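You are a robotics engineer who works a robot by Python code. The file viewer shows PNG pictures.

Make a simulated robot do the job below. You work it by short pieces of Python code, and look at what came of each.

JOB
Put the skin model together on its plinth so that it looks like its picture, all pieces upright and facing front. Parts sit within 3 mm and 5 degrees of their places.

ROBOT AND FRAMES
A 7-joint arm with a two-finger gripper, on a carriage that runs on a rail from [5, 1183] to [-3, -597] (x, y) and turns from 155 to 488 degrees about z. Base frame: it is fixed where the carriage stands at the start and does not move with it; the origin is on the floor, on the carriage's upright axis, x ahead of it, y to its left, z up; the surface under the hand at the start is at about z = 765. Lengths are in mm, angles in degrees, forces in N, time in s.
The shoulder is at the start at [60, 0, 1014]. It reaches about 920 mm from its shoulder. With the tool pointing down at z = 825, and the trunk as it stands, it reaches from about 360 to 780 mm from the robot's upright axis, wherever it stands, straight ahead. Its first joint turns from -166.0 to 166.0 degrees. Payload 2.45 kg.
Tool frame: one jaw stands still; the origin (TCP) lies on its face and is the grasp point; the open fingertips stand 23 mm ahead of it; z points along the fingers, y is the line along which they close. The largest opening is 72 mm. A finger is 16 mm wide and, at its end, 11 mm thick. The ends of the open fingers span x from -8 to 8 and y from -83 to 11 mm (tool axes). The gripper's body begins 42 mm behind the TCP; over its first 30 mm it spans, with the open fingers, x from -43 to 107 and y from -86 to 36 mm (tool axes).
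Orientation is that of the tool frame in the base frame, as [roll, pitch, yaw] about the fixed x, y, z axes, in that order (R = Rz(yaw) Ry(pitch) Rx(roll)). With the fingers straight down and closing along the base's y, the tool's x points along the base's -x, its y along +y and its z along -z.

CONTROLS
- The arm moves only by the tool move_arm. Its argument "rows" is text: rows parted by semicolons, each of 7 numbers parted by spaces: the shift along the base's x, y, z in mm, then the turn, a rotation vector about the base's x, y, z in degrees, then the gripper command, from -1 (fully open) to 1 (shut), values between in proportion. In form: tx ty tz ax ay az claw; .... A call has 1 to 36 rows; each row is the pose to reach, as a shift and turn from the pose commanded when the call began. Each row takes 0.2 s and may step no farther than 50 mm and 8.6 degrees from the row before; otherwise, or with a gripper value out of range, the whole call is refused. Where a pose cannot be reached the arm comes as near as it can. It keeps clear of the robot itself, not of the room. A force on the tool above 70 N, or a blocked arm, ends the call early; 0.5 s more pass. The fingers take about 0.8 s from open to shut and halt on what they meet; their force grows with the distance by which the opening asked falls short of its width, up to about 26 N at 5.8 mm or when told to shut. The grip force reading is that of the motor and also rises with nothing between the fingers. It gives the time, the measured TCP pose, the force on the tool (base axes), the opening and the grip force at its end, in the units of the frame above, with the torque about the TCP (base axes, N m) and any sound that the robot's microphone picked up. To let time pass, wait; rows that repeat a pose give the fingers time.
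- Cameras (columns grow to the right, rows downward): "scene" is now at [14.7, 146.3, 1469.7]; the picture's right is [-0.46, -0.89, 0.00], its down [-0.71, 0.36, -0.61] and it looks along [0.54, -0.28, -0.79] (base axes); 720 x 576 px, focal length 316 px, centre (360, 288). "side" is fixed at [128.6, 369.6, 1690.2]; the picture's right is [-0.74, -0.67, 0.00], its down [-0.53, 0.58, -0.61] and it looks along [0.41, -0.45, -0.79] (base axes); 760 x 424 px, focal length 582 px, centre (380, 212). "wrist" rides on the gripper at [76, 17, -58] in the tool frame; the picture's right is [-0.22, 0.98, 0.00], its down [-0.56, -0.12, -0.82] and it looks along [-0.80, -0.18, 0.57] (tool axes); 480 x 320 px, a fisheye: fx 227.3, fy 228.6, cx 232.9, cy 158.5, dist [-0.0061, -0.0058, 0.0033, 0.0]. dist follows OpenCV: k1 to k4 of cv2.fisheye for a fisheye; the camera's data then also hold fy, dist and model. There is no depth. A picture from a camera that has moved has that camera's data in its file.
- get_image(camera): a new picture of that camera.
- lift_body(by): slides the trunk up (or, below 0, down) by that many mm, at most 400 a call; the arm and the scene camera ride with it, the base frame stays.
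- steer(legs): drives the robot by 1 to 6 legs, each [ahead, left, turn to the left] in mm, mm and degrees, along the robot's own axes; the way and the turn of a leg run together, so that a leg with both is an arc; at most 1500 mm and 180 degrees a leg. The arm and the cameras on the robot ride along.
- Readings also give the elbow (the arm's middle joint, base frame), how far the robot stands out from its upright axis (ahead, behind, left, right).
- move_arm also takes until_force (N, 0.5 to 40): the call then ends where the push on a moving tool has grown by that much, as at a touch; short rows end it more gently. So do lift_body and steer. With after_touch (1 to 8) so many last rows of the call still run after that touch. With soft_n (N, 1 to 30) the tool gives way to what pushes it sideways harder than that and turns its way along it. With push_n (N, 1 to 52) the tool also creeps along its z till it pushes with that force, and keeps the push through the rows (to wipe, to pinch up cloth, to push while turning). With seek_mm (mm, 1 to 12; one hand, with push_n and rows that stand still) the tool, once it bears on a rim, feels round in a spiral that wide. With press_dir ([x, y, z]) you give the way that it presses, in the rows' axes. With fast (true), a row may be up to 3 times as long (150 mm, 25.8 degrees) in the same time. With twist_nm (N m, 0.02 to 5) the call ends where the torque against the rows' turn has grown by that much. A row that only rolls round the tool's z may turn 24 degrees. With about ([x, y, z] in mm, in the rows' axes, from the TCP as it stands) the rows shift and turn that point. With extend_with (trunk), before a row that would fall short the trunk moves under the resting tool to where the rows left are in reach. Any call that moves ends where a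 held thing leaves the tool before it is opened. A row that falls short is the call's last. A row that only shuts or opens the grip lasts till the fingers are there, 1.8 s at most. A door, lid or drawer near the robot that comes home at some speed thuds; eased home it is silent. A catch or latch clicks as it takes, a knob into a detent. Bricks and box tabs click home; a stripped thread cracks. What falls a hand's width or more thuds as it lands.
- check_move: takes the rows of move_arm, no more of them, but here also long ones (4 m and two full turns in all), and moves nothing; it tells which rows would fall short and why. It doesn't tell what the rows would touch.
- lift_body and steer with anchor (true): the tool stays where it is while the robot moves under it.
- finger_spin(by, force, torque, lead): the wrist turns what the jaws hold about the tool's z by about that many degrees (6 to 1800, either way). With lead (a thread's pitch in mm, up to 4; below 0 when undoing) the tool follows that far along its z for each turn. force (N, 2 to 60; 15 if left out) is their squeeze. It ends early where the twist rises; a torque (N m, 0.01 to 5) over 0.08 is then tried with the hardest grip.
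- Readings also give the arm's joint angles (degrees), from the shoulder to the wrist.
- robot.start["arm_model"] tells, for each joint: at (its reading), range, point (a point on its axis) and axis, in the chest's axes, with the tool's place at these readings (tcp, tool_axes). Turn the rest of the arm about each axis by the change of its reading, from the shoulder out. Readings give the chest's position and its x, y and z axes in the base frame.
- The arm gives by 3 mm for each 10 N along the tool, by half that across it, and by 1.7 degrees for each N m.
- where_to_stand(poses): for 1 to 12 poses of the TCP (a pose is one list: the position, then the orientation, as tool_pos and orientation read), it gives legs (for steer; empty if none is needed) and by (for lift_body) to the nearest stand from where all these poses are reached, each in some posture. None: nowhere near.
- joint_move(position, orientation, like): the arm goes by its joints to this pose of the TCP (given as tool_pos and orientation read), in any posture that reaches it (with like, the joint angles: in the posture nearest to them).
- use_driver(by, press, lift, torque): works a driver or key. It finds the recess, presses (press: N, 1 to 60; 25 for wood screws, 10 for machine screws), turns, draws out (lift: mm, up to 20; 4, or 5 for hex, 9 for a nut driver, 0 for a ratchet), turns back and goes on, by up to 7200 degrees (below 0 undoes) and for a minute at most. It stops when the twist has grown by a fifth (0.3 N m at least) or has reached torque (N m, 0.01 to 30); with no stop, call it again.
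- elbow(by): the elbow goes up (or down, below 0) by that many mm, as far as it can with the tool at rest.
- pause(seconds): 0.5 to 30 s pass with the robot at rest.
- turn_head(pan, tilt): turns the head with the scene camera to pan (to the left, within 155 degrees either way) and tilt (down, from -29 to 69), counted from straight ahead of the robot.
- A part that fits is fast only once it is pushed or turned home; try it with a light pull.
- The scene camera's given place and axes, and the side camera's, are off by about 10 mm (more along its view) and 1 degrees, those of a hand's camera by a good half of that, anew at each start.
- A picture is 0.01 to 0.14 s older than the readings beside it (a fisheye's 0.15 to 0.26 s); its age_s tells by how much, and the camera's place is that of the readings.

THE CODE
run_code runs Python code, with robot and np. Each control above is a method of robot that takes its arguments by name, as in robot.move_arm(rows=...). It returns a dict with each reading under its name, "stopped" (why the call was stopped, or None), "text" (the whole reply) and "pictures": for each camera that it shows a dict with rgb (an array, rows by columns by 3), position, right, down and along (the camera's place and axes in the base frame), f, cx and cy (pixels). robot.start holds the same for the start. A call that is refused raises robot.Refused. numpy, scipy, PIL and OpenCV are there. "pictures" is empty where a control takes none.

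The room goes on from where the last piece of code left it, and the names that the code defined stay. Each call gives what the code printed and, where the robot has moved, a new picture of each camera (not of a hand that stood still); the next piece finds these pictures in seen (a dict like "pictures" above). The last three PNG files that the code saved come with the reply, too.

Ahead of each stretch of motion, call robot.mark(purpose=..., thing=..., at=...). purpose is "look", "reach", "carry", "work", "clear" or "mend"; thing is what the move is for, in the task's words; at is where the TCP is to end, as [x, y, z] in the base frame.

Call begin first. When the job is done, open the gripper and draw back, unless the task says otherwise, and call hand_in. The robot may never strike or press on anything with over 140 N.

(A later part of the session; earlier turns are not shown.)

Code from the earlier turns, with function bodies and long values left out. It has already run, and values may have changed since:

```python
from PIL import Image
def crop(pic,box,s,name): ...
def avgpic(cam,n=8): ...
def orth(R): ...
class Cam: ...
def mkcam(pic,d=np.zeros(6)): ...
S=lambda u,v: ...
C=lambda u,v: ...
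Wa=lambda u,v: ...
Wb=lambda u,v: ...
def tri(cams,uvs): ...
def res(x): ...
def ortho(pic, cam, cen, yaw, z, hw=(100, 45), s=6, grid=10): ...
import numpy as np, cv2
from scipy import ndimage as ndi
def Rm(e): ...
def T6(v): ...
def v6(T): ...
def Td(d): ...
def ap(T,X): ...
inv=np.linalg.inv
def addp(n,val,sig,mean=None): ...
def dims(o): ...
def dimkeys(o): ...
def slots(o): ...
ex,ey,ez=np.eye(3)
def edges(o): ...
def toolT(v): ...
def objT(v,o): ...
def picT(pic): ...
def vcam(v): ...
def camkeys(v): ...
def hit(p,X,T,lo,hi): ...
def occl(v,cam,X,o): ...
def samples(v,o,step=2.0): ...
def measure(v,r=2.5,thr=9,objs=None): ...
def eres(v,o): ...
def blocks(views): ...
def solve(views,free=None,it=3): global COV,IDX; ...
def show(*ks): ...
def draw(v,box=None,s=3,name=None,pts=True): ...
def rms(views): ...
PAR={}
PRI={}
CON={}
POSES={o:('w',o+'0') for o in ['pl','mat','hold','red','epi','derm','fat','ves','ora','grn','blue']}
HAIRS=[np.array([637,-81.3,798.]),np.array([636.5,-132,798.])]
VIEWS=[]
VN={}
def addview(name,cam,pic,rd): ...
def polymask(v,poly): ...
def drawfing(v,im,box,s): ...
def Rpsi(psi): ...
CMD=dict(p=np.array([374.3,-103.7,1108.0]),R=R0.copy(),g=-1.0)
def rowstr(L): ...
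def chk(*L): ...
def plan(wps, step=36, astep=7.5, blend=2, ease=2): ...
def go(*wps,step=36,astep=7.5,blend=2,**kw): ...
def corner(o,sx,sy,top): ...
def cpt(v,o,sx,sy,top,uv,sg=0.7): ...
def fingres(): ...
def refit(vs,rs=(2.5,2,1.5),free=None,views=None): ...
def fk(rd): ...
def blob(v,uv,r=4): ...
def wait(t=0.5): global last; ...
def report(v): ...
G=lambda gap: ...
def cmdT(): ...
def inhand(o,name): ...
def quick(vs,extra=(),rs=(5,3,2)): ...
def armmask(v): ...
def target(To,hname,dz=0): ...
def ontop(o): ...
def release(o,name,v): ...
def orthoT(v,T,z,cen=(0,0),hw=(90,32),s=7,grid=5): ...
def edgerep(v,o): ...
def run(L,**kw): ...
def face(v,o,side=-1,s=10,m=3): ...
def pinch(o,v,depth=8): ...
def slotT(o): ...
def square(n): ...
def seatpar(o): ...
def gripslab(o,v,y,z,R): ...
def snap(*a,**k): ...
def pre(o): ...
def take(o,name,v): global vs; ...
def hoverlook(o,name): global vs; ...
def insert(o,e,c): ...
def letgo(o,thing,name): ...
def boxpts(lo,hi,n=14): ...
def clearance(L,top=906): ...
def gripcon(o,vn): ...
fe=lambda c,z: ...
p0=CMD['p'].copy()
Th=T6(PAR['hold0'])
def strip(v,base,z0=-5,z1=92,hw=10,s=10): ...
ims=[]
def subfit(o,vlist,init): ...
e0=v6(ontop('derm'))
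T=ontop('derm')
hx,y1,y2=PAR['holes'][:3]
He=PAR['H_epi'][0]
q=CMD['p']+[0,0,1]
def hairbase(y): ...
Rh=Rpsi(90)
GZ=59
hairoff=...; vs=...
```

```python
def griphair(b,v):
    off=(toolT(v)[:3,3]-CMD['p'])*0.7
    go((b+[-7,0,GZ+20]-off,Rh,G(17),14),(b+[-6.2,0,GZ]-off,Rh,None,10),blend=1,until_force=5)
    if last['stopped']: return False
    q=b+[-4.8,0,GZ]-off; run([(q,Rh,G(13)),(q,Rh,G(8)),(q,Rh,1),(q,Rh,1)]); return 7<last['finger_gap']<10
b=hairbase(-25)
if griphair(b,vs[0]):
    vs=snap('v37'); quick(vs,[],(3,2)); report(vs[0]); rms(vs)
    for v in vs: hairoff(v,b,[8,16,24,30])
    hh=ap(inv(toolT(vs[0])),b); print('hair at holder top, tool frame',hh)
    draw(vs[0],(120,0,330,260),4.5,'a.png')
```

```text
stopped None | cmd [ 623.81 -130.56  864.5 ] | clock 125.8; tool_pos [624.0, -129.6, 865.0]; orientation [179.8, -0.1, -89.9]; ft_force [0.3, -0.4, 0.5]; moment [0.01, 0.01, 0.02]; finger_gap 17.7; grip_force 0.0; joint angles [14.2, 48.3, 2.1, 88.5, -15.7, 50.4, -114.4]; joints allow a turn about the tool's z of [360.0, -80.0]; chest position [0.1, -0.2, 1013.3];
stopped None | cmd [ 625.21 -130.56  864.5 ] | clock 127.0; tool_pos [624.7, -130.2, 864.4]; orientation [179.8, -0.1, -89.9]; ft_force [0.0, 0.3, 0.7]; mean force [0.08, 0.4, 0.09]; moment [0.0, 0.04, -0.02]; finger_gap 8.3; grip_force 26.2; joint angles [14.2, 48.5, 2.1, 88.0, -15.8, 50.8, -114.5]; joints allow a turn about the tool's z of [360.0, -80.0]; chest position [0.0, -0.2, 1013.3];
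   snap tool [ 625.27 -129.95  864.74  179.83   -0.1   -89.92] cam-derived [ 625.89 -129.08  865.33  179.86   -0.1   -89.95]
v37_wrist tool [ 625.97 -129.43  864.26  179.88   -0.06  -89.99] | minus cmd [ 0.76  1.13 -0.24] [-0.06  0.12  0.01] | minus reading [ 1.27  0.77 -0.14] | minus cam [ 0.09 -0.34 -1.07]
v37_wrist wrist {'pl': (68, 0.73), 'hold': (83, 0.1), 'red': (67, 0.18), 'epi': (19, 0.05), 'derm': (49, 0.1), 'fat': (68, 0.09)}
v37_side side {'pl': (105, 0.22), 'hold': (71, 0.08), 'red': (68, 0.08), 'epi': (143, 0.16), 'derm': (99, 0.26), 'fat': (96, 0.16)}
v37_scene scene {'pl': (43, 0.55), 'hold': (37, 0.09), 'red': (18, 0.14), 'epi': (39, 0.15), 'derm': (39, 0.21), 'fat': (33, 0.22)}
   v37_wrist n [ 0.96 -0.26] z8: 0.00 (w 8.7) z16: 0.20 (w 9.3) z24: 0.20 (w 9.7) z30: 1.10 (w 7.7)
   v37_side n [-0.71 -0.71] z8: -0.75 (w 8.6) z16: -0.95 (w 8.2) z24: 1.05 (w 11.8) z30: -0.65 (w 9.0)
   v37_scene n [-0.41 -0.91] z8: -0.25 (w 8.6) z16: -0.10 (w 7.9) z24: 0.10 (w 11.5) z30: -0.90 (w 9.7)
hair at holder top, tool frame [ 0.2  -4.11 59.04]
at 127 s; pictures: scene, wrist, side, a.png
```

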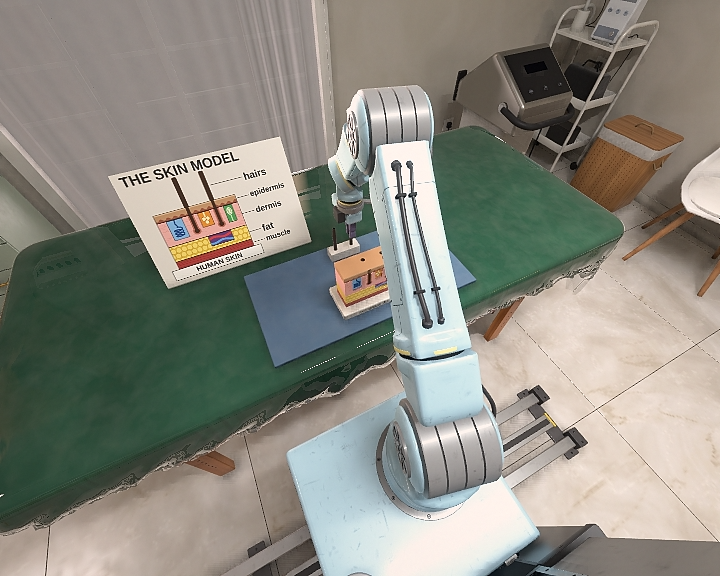

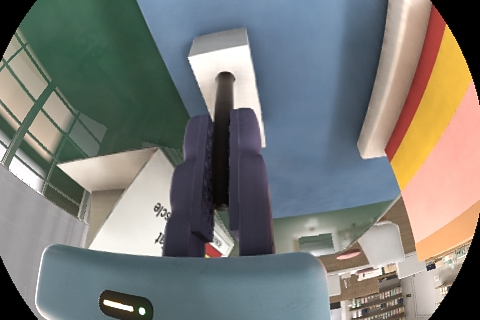

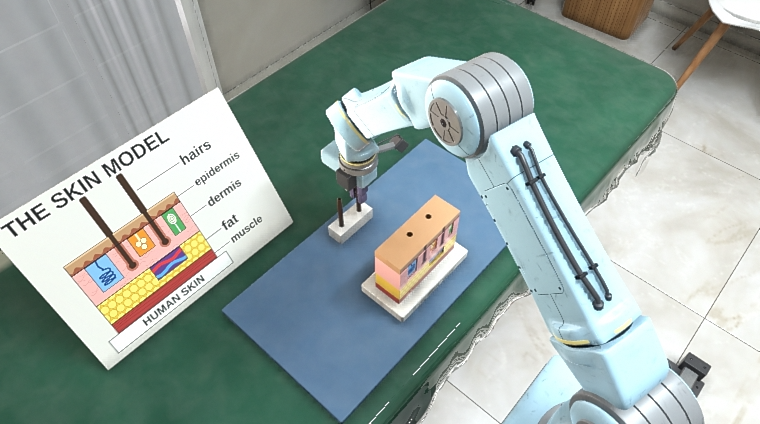

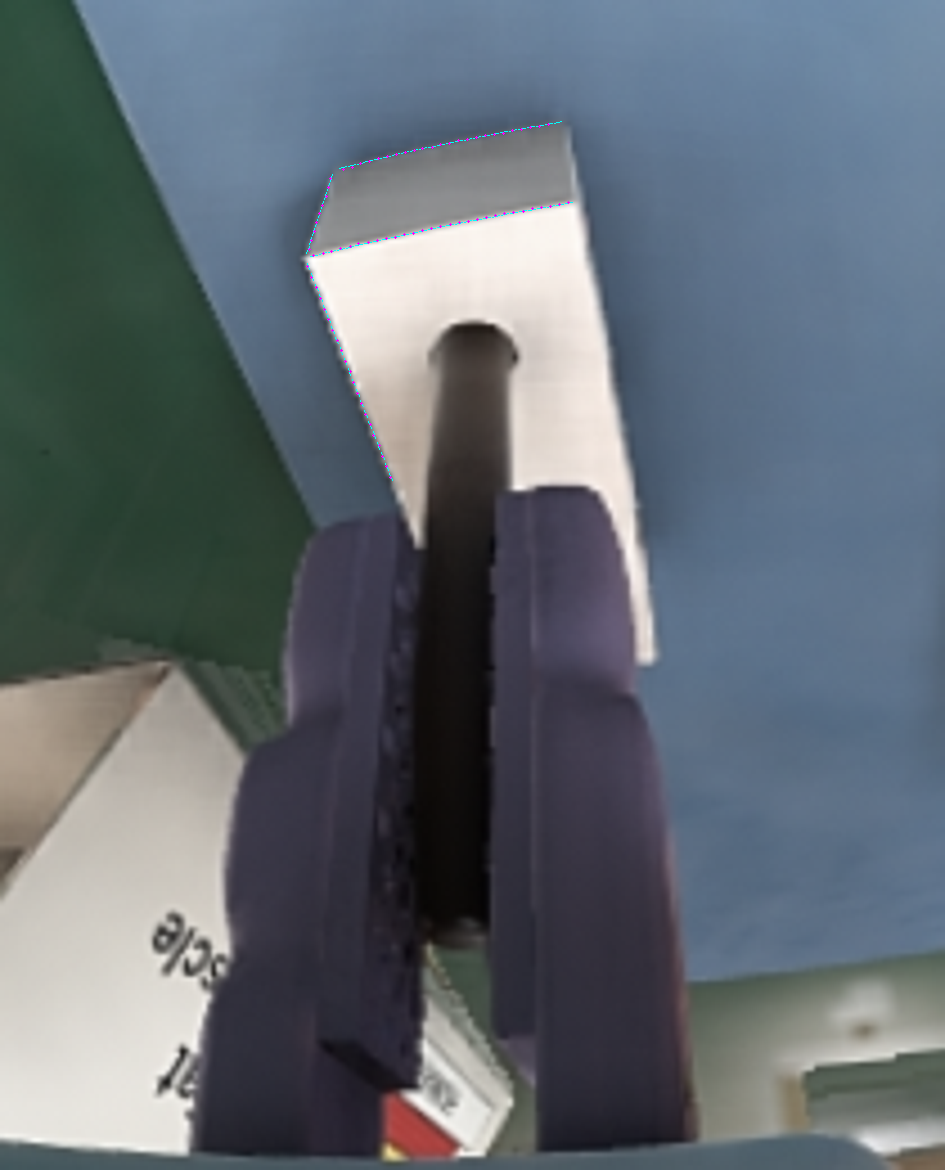

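```python
def holepos(i):
    h=PAR['holes']; a=ap(T6(PAR['epiF']),[h[0],h[1+i],PAR['H_epi'][0]]); d=ap(T6(PAR['dermF']),[h[0],h[1+i],PAR['H_derm'][0]])
    return a,d
def carryhair(i,thing,name):
    global vs
    a,d=holepos(i); p=np.r_[(a[:2]*2+d[:2])/3,a[2]]-Rh@np.array([hh[0],hh[1]-.2,86]); print(a,d,p)
    robot.mark(purpose='carry',thing=thing,at=list(p+[0,0,-52])); q=CMD['p'].copy()
    go((q+[0,0,50],None,None,18),([555,(q[1]+p[1])/2,p[2]+20],),(p+[4,0,20],),(p+[0,0,2],None,None,10))
    wait(); vs=snap(name); quick(vs,[],(3,2)); report(vs[0]); rms(vs); show('epiF','dermF')
    T=toolT(vs[0]); tip=ap(T,[hh[0],hh[1],84]); a,d=holepos(i); print('tip (84 assumed) minus epi hole',tip-a,'minus derm hole',tip-d)
    ims=[]
    for v in vs:
        hairoff(v,tip,[8,16,24,32,40,48]); im=strip(v,tip,-12,62,15,10)[0]; im[20::100,::10]=(0,255,255); im[::10,150]=(0,255,255); ims.append(im)
    Image.fromarray(np.hstack(ims)).save('b.png'); draw(vs[0],(130,0,330,180),6,'a.png')
HAIRS.pop(1)
carryhair(0,'first hair','v38')
```

```text
[471.11 -87.02 913.55] [471.08 -87.75 897.54] [466.79 -87.06 999.55]
stopped None | cmd [ 466.79  -87.06 1001.55] | clock 130.0; tool_pos [465.4, -86.7, 1001.3]; orientation [179.8, -0.1, -89.9]; ft_force [0.2, -0.4, 0.2]; moment [0.03, -0.02, -0.03]; finger_gap 8.3; grip_force 26.5; joint angles [13.8, 18.0, 2.2, 117.8, -14.8, 51.6, -114.6]; joints allow a turn about the tool's z of [360.0, -100.0]; chest position [0.0, -0.2, 1013.3];
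   rest: clock 130.5; tool_pos [465.6, -86.7, 1001.5]; orientation [179.8, -0.1, -89.9]; ft_force [-0.5, 0.1, 0.0]; mean force [0.17, 0.08, -0.02]; moment [0.03, -0.01, -0.03]; finger_gap 8.3; grip_force 26.3; joint angles [13.8, 18.0, 2.2, 117.8, -14.8, 51.6, -114.6]; chest position [0.0, -0.2, 1013.3];
   snap tool [ 465.61  -86.67 1001.61  179.87   -0.13  -89.92] cam-derived [ 464.45  -86.24 1001.77  179.94   -0.16  -89.93]
v38_wrist tool [ 466.01  -86.34 1001.62  179.93   -0.16  -89.93] | minus cmd [-0.78  0.72  0.07] [-0.16  0.07  0.07] | minus reading [0.41 0.36 0.12] | minus cam [ 1.56 -0.1  -0.15]
v38_wrist wrist {'pl': (18, 0.22), 'hold': (92, 0.05), 'epi': (59, 0.12)}
v38_side side {'pl': (105, 0.2), 'hold': (77, 0.12), 'red': (68, 0.08), 'epi': (119, 0.14), 'derm': (101, 0.25), 'fat': (97, 0.17)}
v38_scene scene {'pl': (59, 0.32), 'hold': (47, 0.08), 'red': (27, 0.1), 'epi': (84, 0.21), 'derm': (54, 0.24), 'fat': (46, 0.18)}
epiF [ 465.02 -103.08  897.68    0.11    0.01   -0.05] +- [0.16 0.17 0.19 0.08 0.12 0.11]
dermF [ 465.15 -103.72  847.62    0.09   -0.09    0.24] +- [0.13 0.13 0.19 0.05 0.07 0.05]
tip (84 assumed) minus epi hole [-1.07  0.33  4.06] minus derm hole [-1.05  0.98 20.08]
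   v38_wrist n [ 0.96 -0.26] z8: 0.05 (w 8.4) z16: 0.00 (w 8.5) z24: 0.15 (w 8.8) z32: 0.25 (w 9.2) z40: 0.25 (w 9.6) z48: 0.20 (w 9.7)
   v38_side n [-0.8 -0.6] z8: -0.85 (w 8.8) z16: -0.95 (w 8.8) z24: -1.05 (w 8.6) z32: -0.65 (w 8.4) z40: -0.50 (w 8.3) z48: -1.10 (w 7.7)
   v38_scene n [-0.45 -0.89] z8: -0.75 (w 8.4) z16: -0.50 (w 8.1) z24: -1.05 (w 8.6) z32: -1.25 (w 8.8) z40: -1.10 (w 8.9) z48: -1.70 (w 11.5)
at 131 s; pictures: scene, wrist, side, b.png, a.png
```

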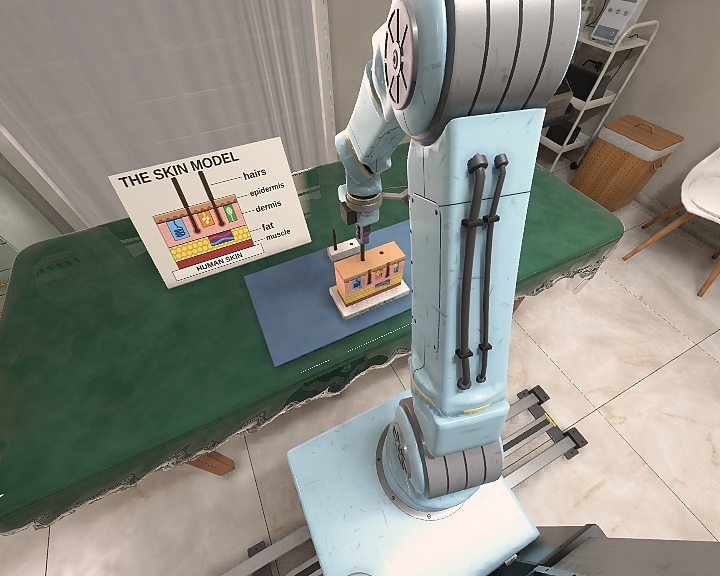

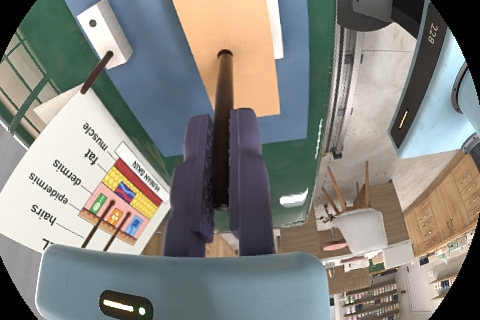

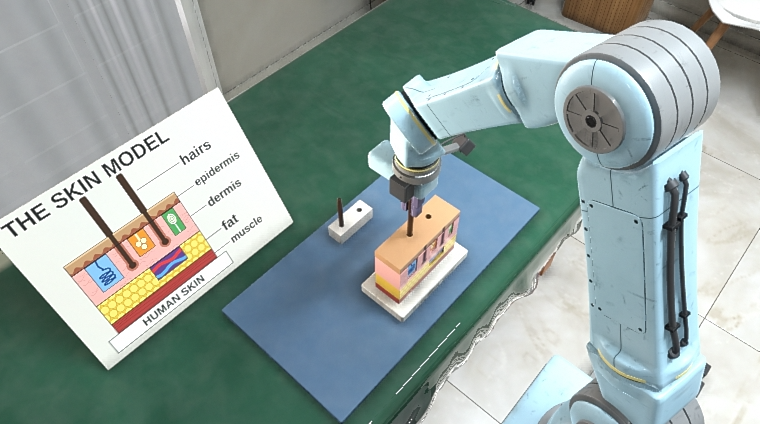

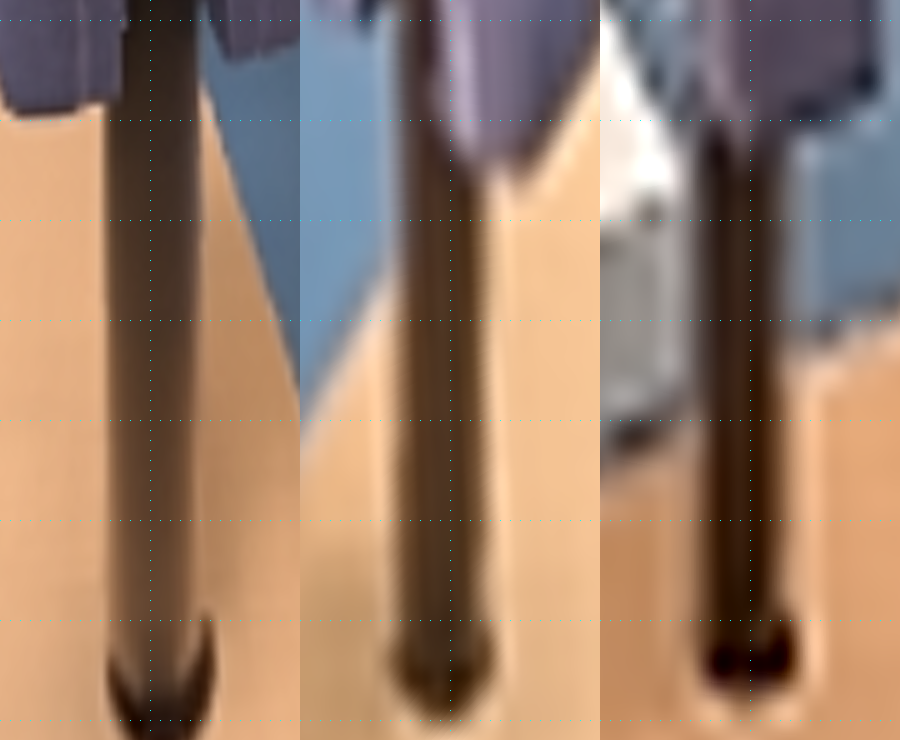

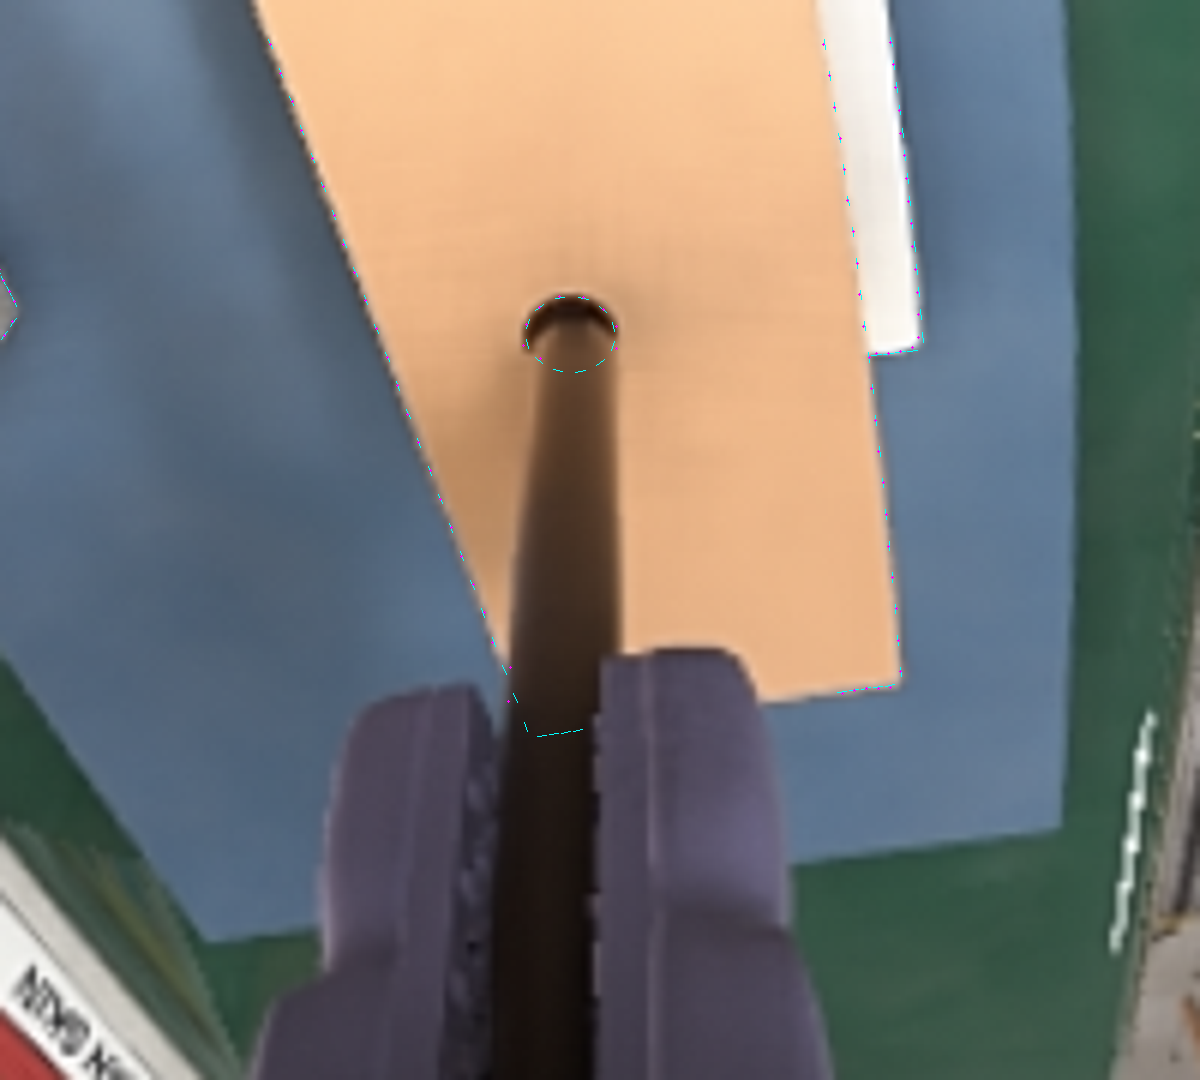

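```python
p0=CMD['p'].copy(); c=np.array([.7,-1.35,0])
go((p0+c+[0,0,-2],None,None,2),(p0+c+[0,0,-8],None,None,3),(p0+c+[0,0,-48],None,None,5),(p0+c+[0,0,-61],None,None,2.5),blend=1,until_force=5)
print('went down',p0[2]-CMD['p'][2],'hair top above epidermis',CMD['p'][2]+21-913.55)
```

```text
stopped stopped in row 15: the force on the tool changed by as much as was asked; the commanded pose now lies on the row's line, as far along as the tool got | cmd [466.9 -87.7 950.4] | clock 134.1; tool_pos [466.9, -87.7, 950.4]; orientation [179.8, -0.1, -89.9]; ft_force [-1.1, 0.4, 0.6]; moment [0.0, 0.01, 0.03]; finger_gap 8.3; grip_force 25.8; joint angles [13.9, 23.3, 2.3, 120.8, -12.6, 41.8, -111.3]; joints allow a turn about the tool's z of [360.0, -100.0]; chest position [0.0, -0.2, 1013.2]; stopped in row 15 the force on the tool changed by as much as was asked; the commanded pose now lies on the row's line, as far along as the tool got;
   cmd now [467.49 -88.41 950.29]
went down 51.25833578638583 hair top above epidermis 57.739593390326945
at 134 s; pictures: scene, wrist, side
```

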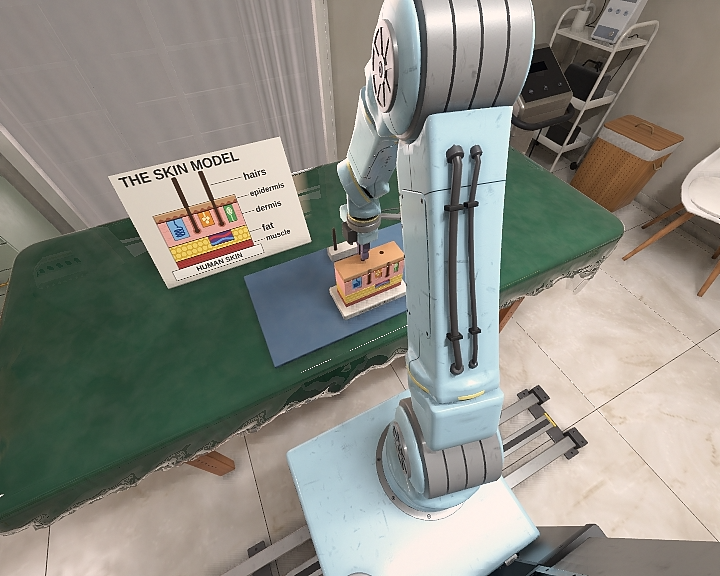

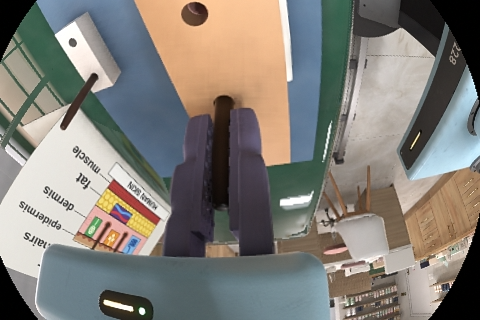

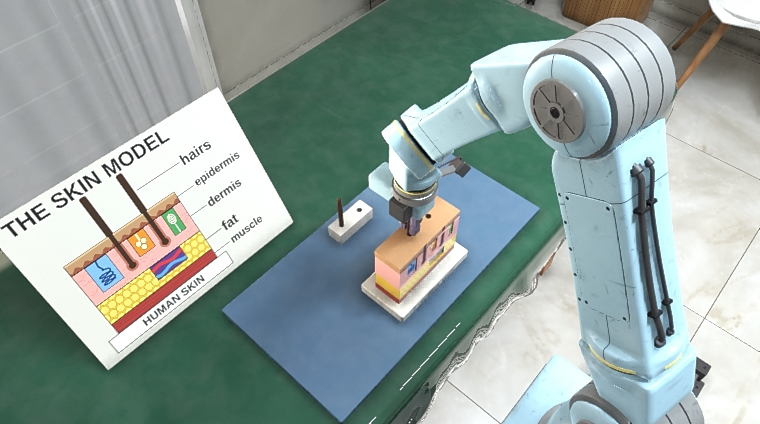

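```python
robot.mark(purpose='clear',thing='first hair',at=list(CMD['p']+[-2,0,60]))
q=CMD['p'].copy(); run([(q,Rh,G(16)),(q+[-2,0,0.5],Rh,G(20))])
HAIRS.append(np.r_[holepos(0)[0][:2],886])
if last['finger_gap']>14:
    b=hairbase(25); robot.mark(purpose='reach',thing='second hair',at=list(b+[-4.3,0,GZ]))
    go((CMD['p']+[-.5,0,64],None,None,22),([535,-84,1008],Rh,G(22)),(b+[-8,0,150],Rh),(b+[-7.5,0,112],Rh,None,20))
    wait(); vs=snap('v39'); quick(vs,[]); report(vs[0]); rms(vs)
    for v in vs: hairoff(v,b,[10,25,40,55])
    draw(vs[0],None,3,'a.png'); draw(vs[1],(310,150,490,330),6,'b.png')
```

```text
stopped None | cmd [465.49 -88.41 950.79] | clock 135.2; tool_pos [466.5, -85.6, 950.8]; orientation [179.8, -0.1, -89.9]; ft_force [-0.1, -0.4, 0.0]; moment [0.02, -0.03, -0.03]; finger_gap 19.6; grip_force 0.0; joint angles [13.9, 23.1, 2.3, 121.1, -12.6, 41.6, -111.2]; joints allow a turn about the tool's z of [360.0, -100.0]; chest position [0.0, -0.2, 1013.3];
stopped None | cmd [622.73 -79.71 917.23] | clock 137.9; tool_pos [621.7, -79.7, 917.1]; orientation [179.9, -0.1, -89.9]; ft_force [-0.1, 0.6, 0.2]; moment [0.0, -0.01, -0.02]; finger_gap 22.9; grip_force 0.1; joint angles [10.3, 42.4, 3.6, 89.9, -18.3, 55.8, -110.3]; joints allow a turn about the tool's z of [360.0, -90.0]; chest position [0.1, -0.2, 1013.3];
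   rest: clock 138.4; tool_pos [621.8, -79.6, 917.1]; orientation [179.9, -0.1, -89.9]; ft_force [-0.3, -0.5, 0.5]; mean force [0.04, 0.06, -0.32]; moment [-0.02, 0.0, 0.01]; finger_gap 22.9; grip_force 0.1; joint angles [10.3, 42.4, 3.6, 89.9, -18.2, 55.8, -110.2]; chest position [0.0, -0.2, 1013.3];
   snap tool [622.1  -79.09 917.11 179.96  -0.13 -89.97] cam-derived [ 621.77  -77.97  917.   -179.97   -0.16  -90.03]
v39_wrist tool [ 622.44  -79.28  917.41 -179.98   -0.09  -90.03] | minus cmd [-0.28  0.43  0.19] [-0.09 -0.02 -0.03] | minus reading [0.64 0.32 0.31] | minus cam [ 0.68 -1.32  0.41]
v39_wrist wrist {'pl': (46, 0.5), 'hold': (30, 0.08), 'red': (41, 0.18), 'epi': (45, 0.09), 'derm': (58, 0.14), 'fat': (50, 0.17)}
v39_side side {'pl': (105, 0.22), 'hold': (78, 0.13), 'red': (68, 0.08), 'epi': (122, 0.26), 'derm': (98, 0.28), 'fat': (93, 0.16)}
v39_scene scene {'pl': (38, 0.53), 'hold': (30, 0.11), 'red': (16, 0.15), 'epi': (29, 0.16), 'derm': (36, 0.19), 'fat': (27, 0.17)}
   v39_wrist n [ 0.95 -0.31] z10: -0.30 (w 8.7) z25: -0.25 (w 9.6) z40: 0.10 (w 9.3) z55: -0.05 (w 9.6)
   v39_side n [-0.67 -0.74] z10: 0.20 (w 8.7) z25: -0.10 (w 7.9) z40: 0.50 (w 9.3) z55: 0.10 (w 7.7)
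   v39_scene n [-0.34 -0.94] z10: 0.40 (w 8.7) z25: 0.35 (w 5.4) z40: -0.15 (w 8.0) z55: 0.10 (w 7.5)
at 138 s; pictures: scene, wrist, side, a.png, b.png
```

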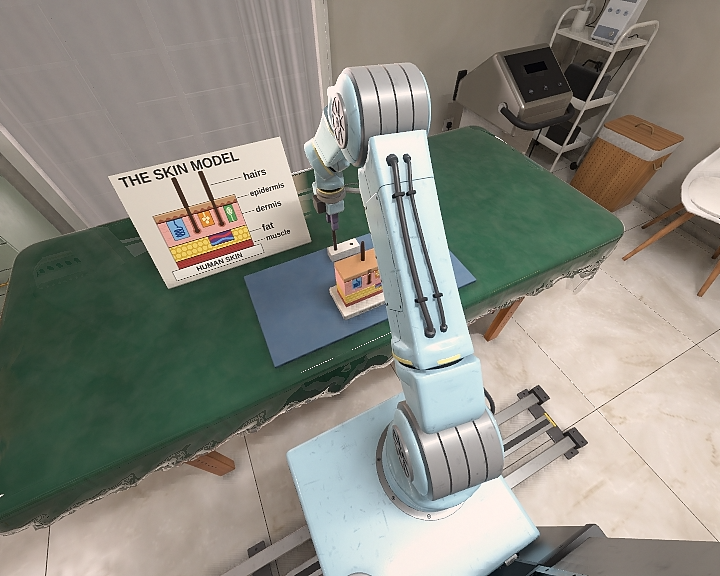

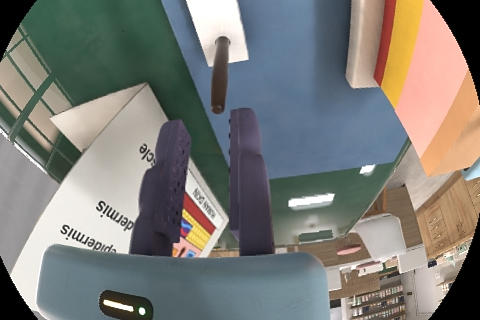

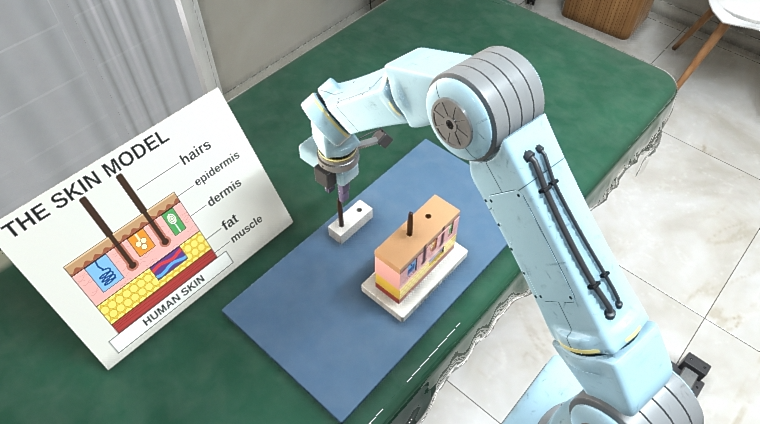

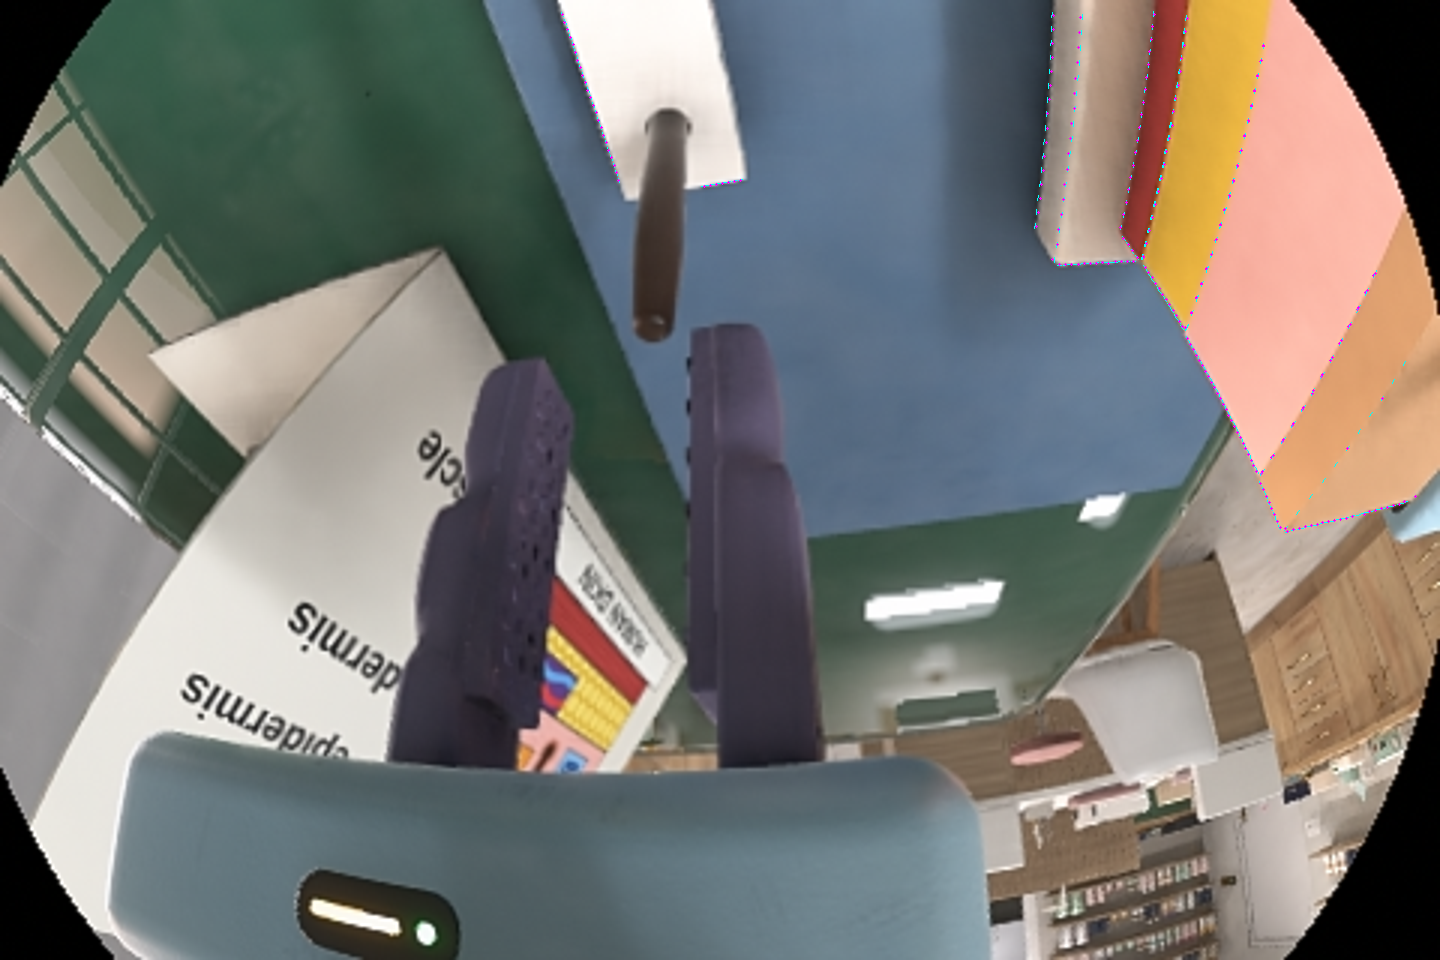

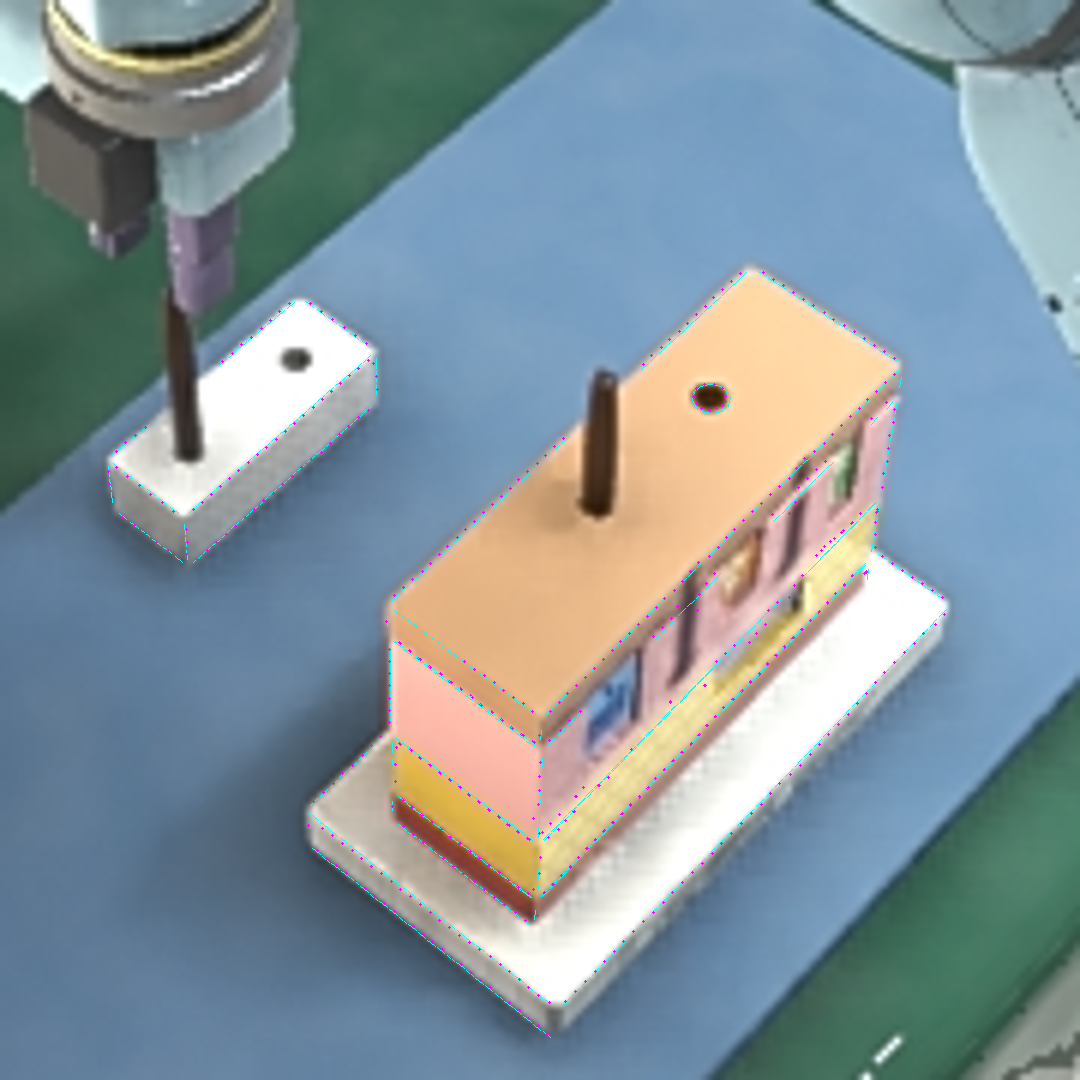

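```python
for o in ('epi','derm'):
    addp(o+'A',PAR[o+'F'],PRI[o+'F'][1],PRI[o+'F'][0])
    for v in VIEWS:
        if v['poses'].get(o)==('w',o+'F') and not v['name'].startswith('v39'): v['poses'][o]=('w',o+'A')
    CON['tie'+o]=(lambda o=o:(PAR[o+'F']-PAR[o+'A'])/[.4,.4,.03,.02,.02,.2],[o+'F',o+'A'])
refit(vs,(1.5,)); show('epiF','dermF')
if griphair(b,vs[0]):
    vs=snap('v40'); quick(vs,[],(3,2)); report(vs[0])
    for v in vs: hairoff(v,b,[8,16,24])
    hh=ap(inv(toolT(vs[0])),b); print('hair at holder top, tool frame',hh)
    HAIRS.pop(0); carryhair(1,'second hair','v41')
```

```text
epiF [ 465.42 -103.33  897.63    0.08    0.01   -0.02] +- [0.21 0.23 0.16 0.07 0.09 0.16]
dermF [ 465.41 -103.61  847.58    0.08   -0.06    0.16] +- [0.19 0.23 0.17 0.05 0.07 0.14]
stopped None | cmd [624.17 -80.1  864.22] | clock 141.0; tool_pos [623.3, -79.8, 863.0]; orientation [179.9, -0.1, -89.9]; ft_force [-0.1, 0.2, 0.2]; moment [0.01, -0.03, 0.04]; finger_gap 18.8; grip_force 0.1; joint angles [10.4, 47.4, 3.7, 90.8, -17.0, 48.7, -107.6]; joints allow a turn about the tool's z of [360.0, -90.0]; chest position [0.0, -0.2, 1013.3];
stopped None | cmd [625.57 -80.1  864.22] | clock 142.2; tool_pos [624.7, -80.2, 864.1]; orientation [-180.0, -0.2, -90.0]; ft_force [0.2, -0.1, -0.4]; mean force [0.31, -0.38, -0.29]; moment [-0.04, 0.0, 0.04]; finger_gap 8.4; grip_force 25.6; joint angles [10.3, 47.5, 3.7, 90.5, -17.1, 48.9, -107.5]; joints allow a turn about the tool's z of [360.0, -90.0]; chest position [0.0, -0.2, 1013.3];
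   snap tool [ 624.94  -80.05  864.58 -179.96   -0.21  -90.03] cam-derived [ 624.56  -79.85  865.42 -179.91   -0.23  -90.05]
v40_wrist tool [ 625.62  -79.77  863.67 -179.9    -0.17  -90.1 ] | minus cmd [ 0.05  0.33 -0.55] [-0.17 -0.1  -0.1 ] | minus reading [ 0.92  0.43 -0.43] | minus cam [ 1.06  0.08 -1.75]
   v40_wrist n [ 0.96 -0.27] z8: -0.60 (w 8.9) z16: -0.45 (w 9.4) z24: -0.40 (w 9.3)
   v40_side n [-0.67 -0.75] z8: -0.20 (w 8.9) z16: -0.15 (w 9.4) z24: -0.85 (w 8.6)
   v40_scene n [-0.34 -0.94] z8: 0.15 (w 8.8) z16: 0.45 (w 7.2) z24: -1.75 (w 7.4)
hair at holder top, tool frame [-0.24 -4.5  58.45]
[ 471.53 -137.37  913.45] [ 471.55 -137.64  897.43] [ 466.83 -137.69  999.45]
stopped None | cmd [ 466.83 -137.69 1001.45] | clock 145.2; tool_pos [467.2, -137.4, 1000.8]; orientation [-180.0, -0.2, -89.9]; ft_force [-0.3, -0.9, 0.5]; moment [-0.05, 0.01, 0.01]; finger_gap 8.4; grip_force 25.3; joint angles [21.2, 19.6, 3.1, 115.2, -15.5, 52.5, -121.0]; joints allow a turn about the tool's z of [360.0, -90.0]; chest position [-0.4, -0.7, 1015.0];
   rest: clock 145.7; tool_pos [467.2, -137.4, 1000.9]; orientation [-180.0, -0.2, -89.9]; ft_force [-0.1, 0.3, 0.3]; mean force [0.05, 0.16, -0.2]; moment [-0.01, 0.01, -0.03]; finger_gap 8.4; grip_force 24.9; joint angles [21.2, 19.6, 3.1, 115.2, -15.5, 52.5, -121.0]; chest position [-0.4, -0.7, 1015.0];
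   snap tool [ 467.33 -137.33 1000.99 -179.98   -0.21  -89.92] cam-derived [ 467.96 -136.9  1000.63 -179.97   -0.21  -89.95]
v41_wrist tool [ 466.87 -137.32 1001.49 -179.96   -0.23  -90.  ] | minus cmd [0.04 0.38 0.04] [-0.23 -0.04 -0.  ] | minus reading [-0.33  0.08  0.59] | minus cam [-1.09 -0.42  0.86]
v41_wrist wrist {'pl': (28, 0.21), 'hold': (123, 0.06), 'epi': (80, 0.14)}
v41_side side {'pl': (105, 0.19), 'hold': (85, 0.1), 'red': (68, 0.08), 'epi': (114, 0.17), 'derm': (97, 0.21), 'fat': (92, 0.17)}
v41_scene scene {'pl': (70, 0.28), 'hold': (49, 0.07), 'red': (34, 0.08), 'epi': (95, 0.17), 'derm': (65, 0.26), 'fat': (53, 0.12)}
epiF [ 465.69 -103.5   897.64    0.07   -0.01    0.09] +- [0.15 0.17 0.16 0.06 0.09 0.09]
dermF [ 465.5  -103.66  847.59    0.08   -0.04    0.18] +- [0.16 0.18 0.17 0.05 0.07 0.11]
tip (84 assumed) minus epi hole [-0.36  0.06  4.06] minus derm hole [-0.2   0.26 20.07]
   v41_wrist n [ 0.96 -0.27] z8: -0.65 (w 8.4) z16: -0.55 (w 8.8) z24: -0.50 (w 8.9) z32: -0.35 (w 9.4) z40: -0.35 (w 9.6) z48: -0.30 (w 9.5)
   v41_side n [-0.83 -0.56] z8: -0.25 (w 8.8) z16: -0.25 (w 8.8) z24: -0.25 (w 8.2) z32: -0.20 (w 8.5) z40: -0.15 (w 8.8) z48: -1.50 (w 6.3)
   v41_scene n [-0.53 -0.85] z8: -0.20 (w 8.5) z16: -0.25 (w 9.0) z24: -0.45 (w 9.0) z32: -0.65 (w 8.4) z40: -0.65 (w 8.4) z48: 0.60 (w 10.5)
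at 146 s; pictures: scene, wrist, side, b.png, a.png
```

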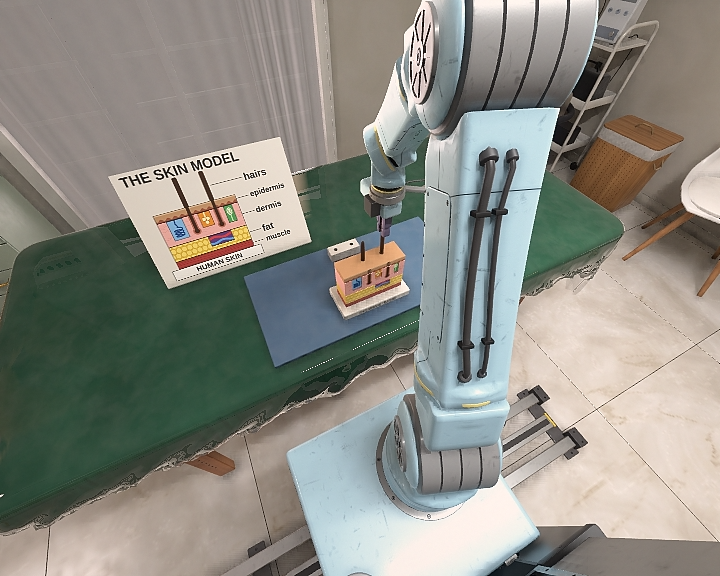

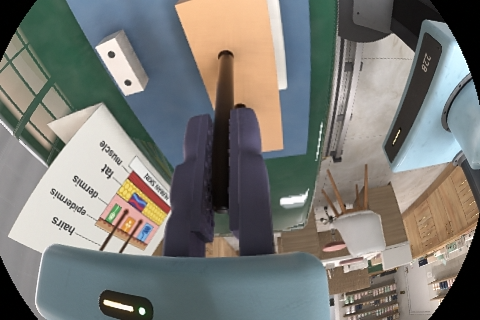

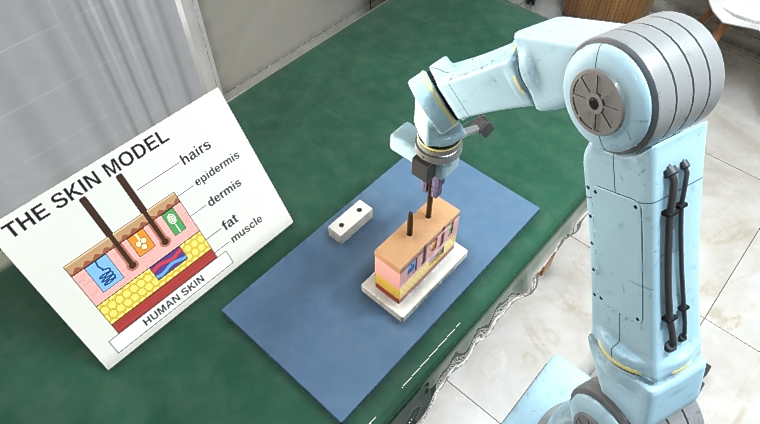

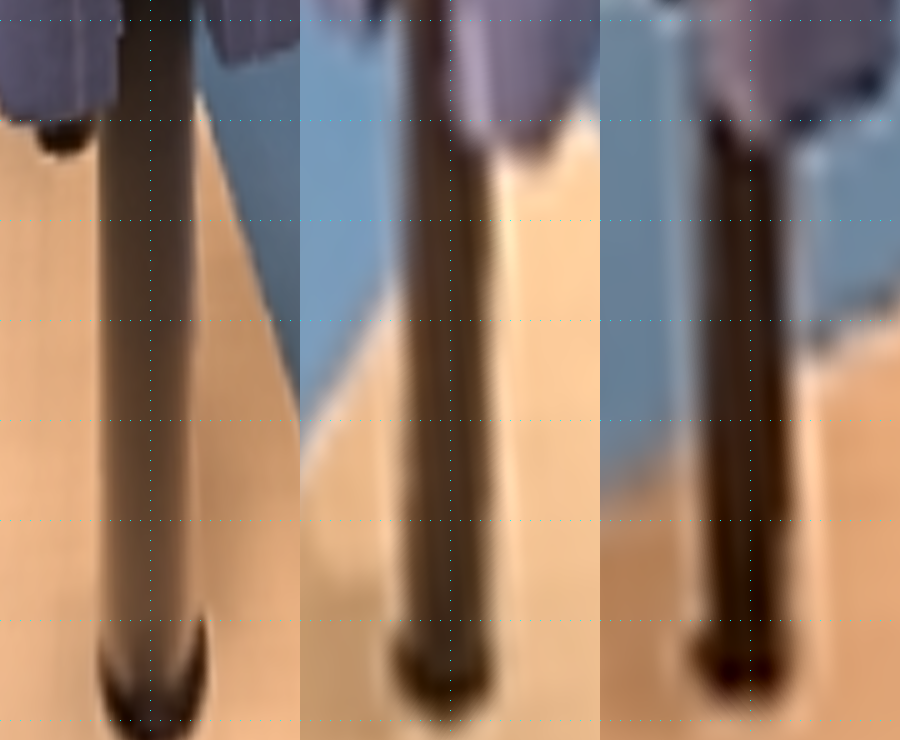

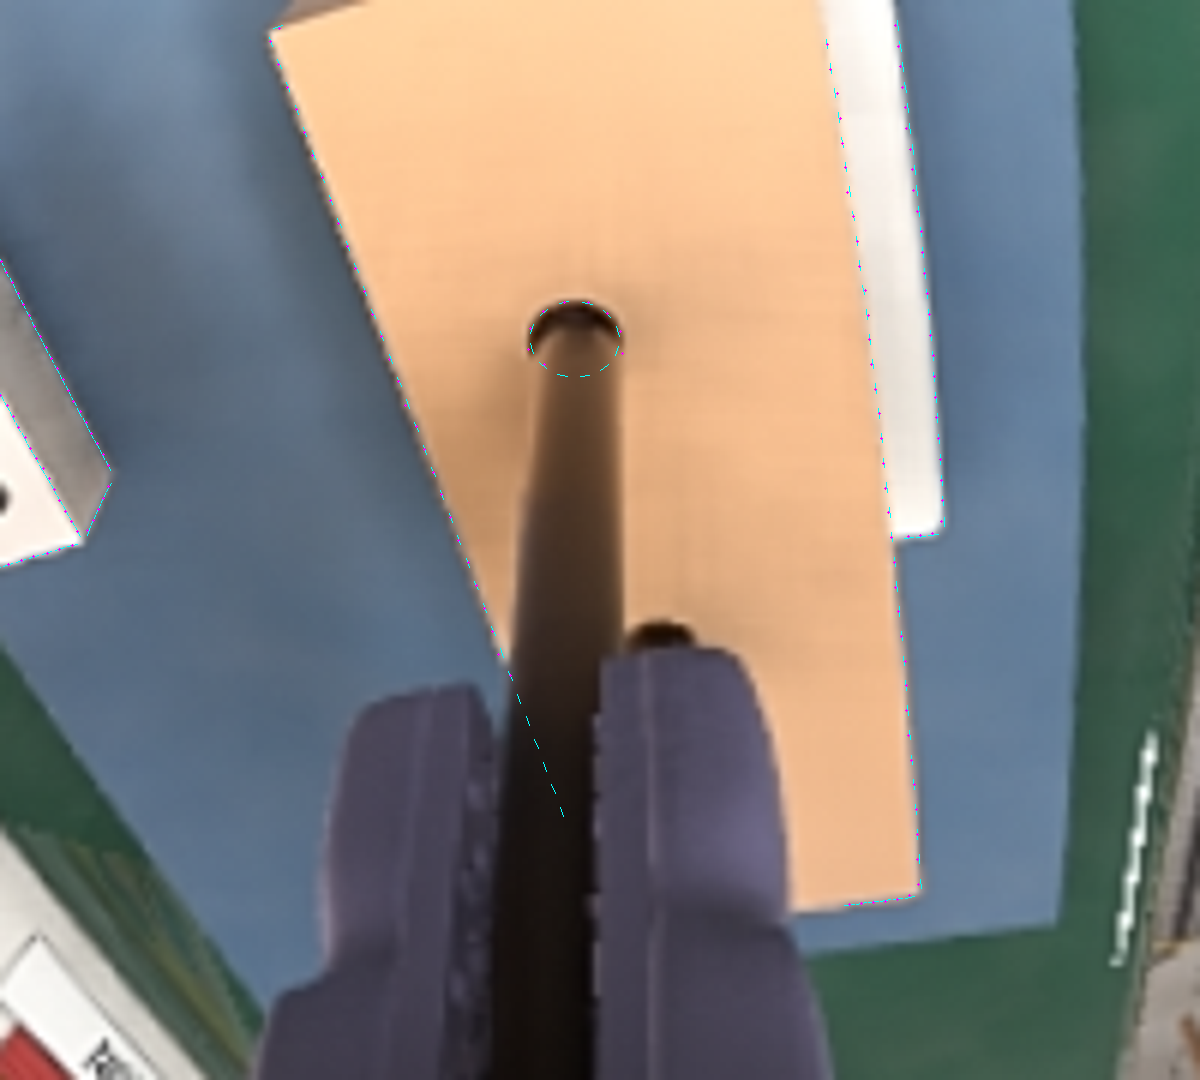

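```python
p0=CMD['p'].copy(); c=np.array([.75,-.55,0])
go((p0+c+[0,0,-2],None,None,2),(p0+c+[0,0,-8],None,None,3),(p0+c+[0,0,-47],None,None,5),(p0+c+[0,0,-57],None,None,2),blend=1,until_force=5)
print('went down',p0[2]-CMD['p'][2],'hair top above epidermis',CMD['p'][2]+80-hh[2]-913.5)
```

```text
stopped stopped in row 16: the force on the tool changed by as much as was asked; the commanded pose now lies on the row's line, as far along as the tool got | cmd [ 465.4 -137.2  950.5] | clock 149.4; tool_pos [465.4, -137.2, 950.5]; orientation [179.9, -0.2, -89.9]; ft_force [0.9, -0.4, -0.7]; moment [0.0, -0.02, -0.02]; finger_gap 8.4; grip_force 25.2; joint angles [21.2, 24.7, 3.1, 118.5, -13.5, 42.7, -117.6]; joints allow a turn about the tool's z of [360.0, -90.0]; chest position [-0.4, -0.7, 1014.9]; stopped in row 16 the force on the tool changed by as much as was asked; the commanded pose now lies on the row's line, as far along as the tool got;
   cmd now [ 467.58 -138.24  950.53]
went down 50.91851244994507 hair top above epidermis 58.57351835049303
at 149 s; pictures: scene, wrist, side
```

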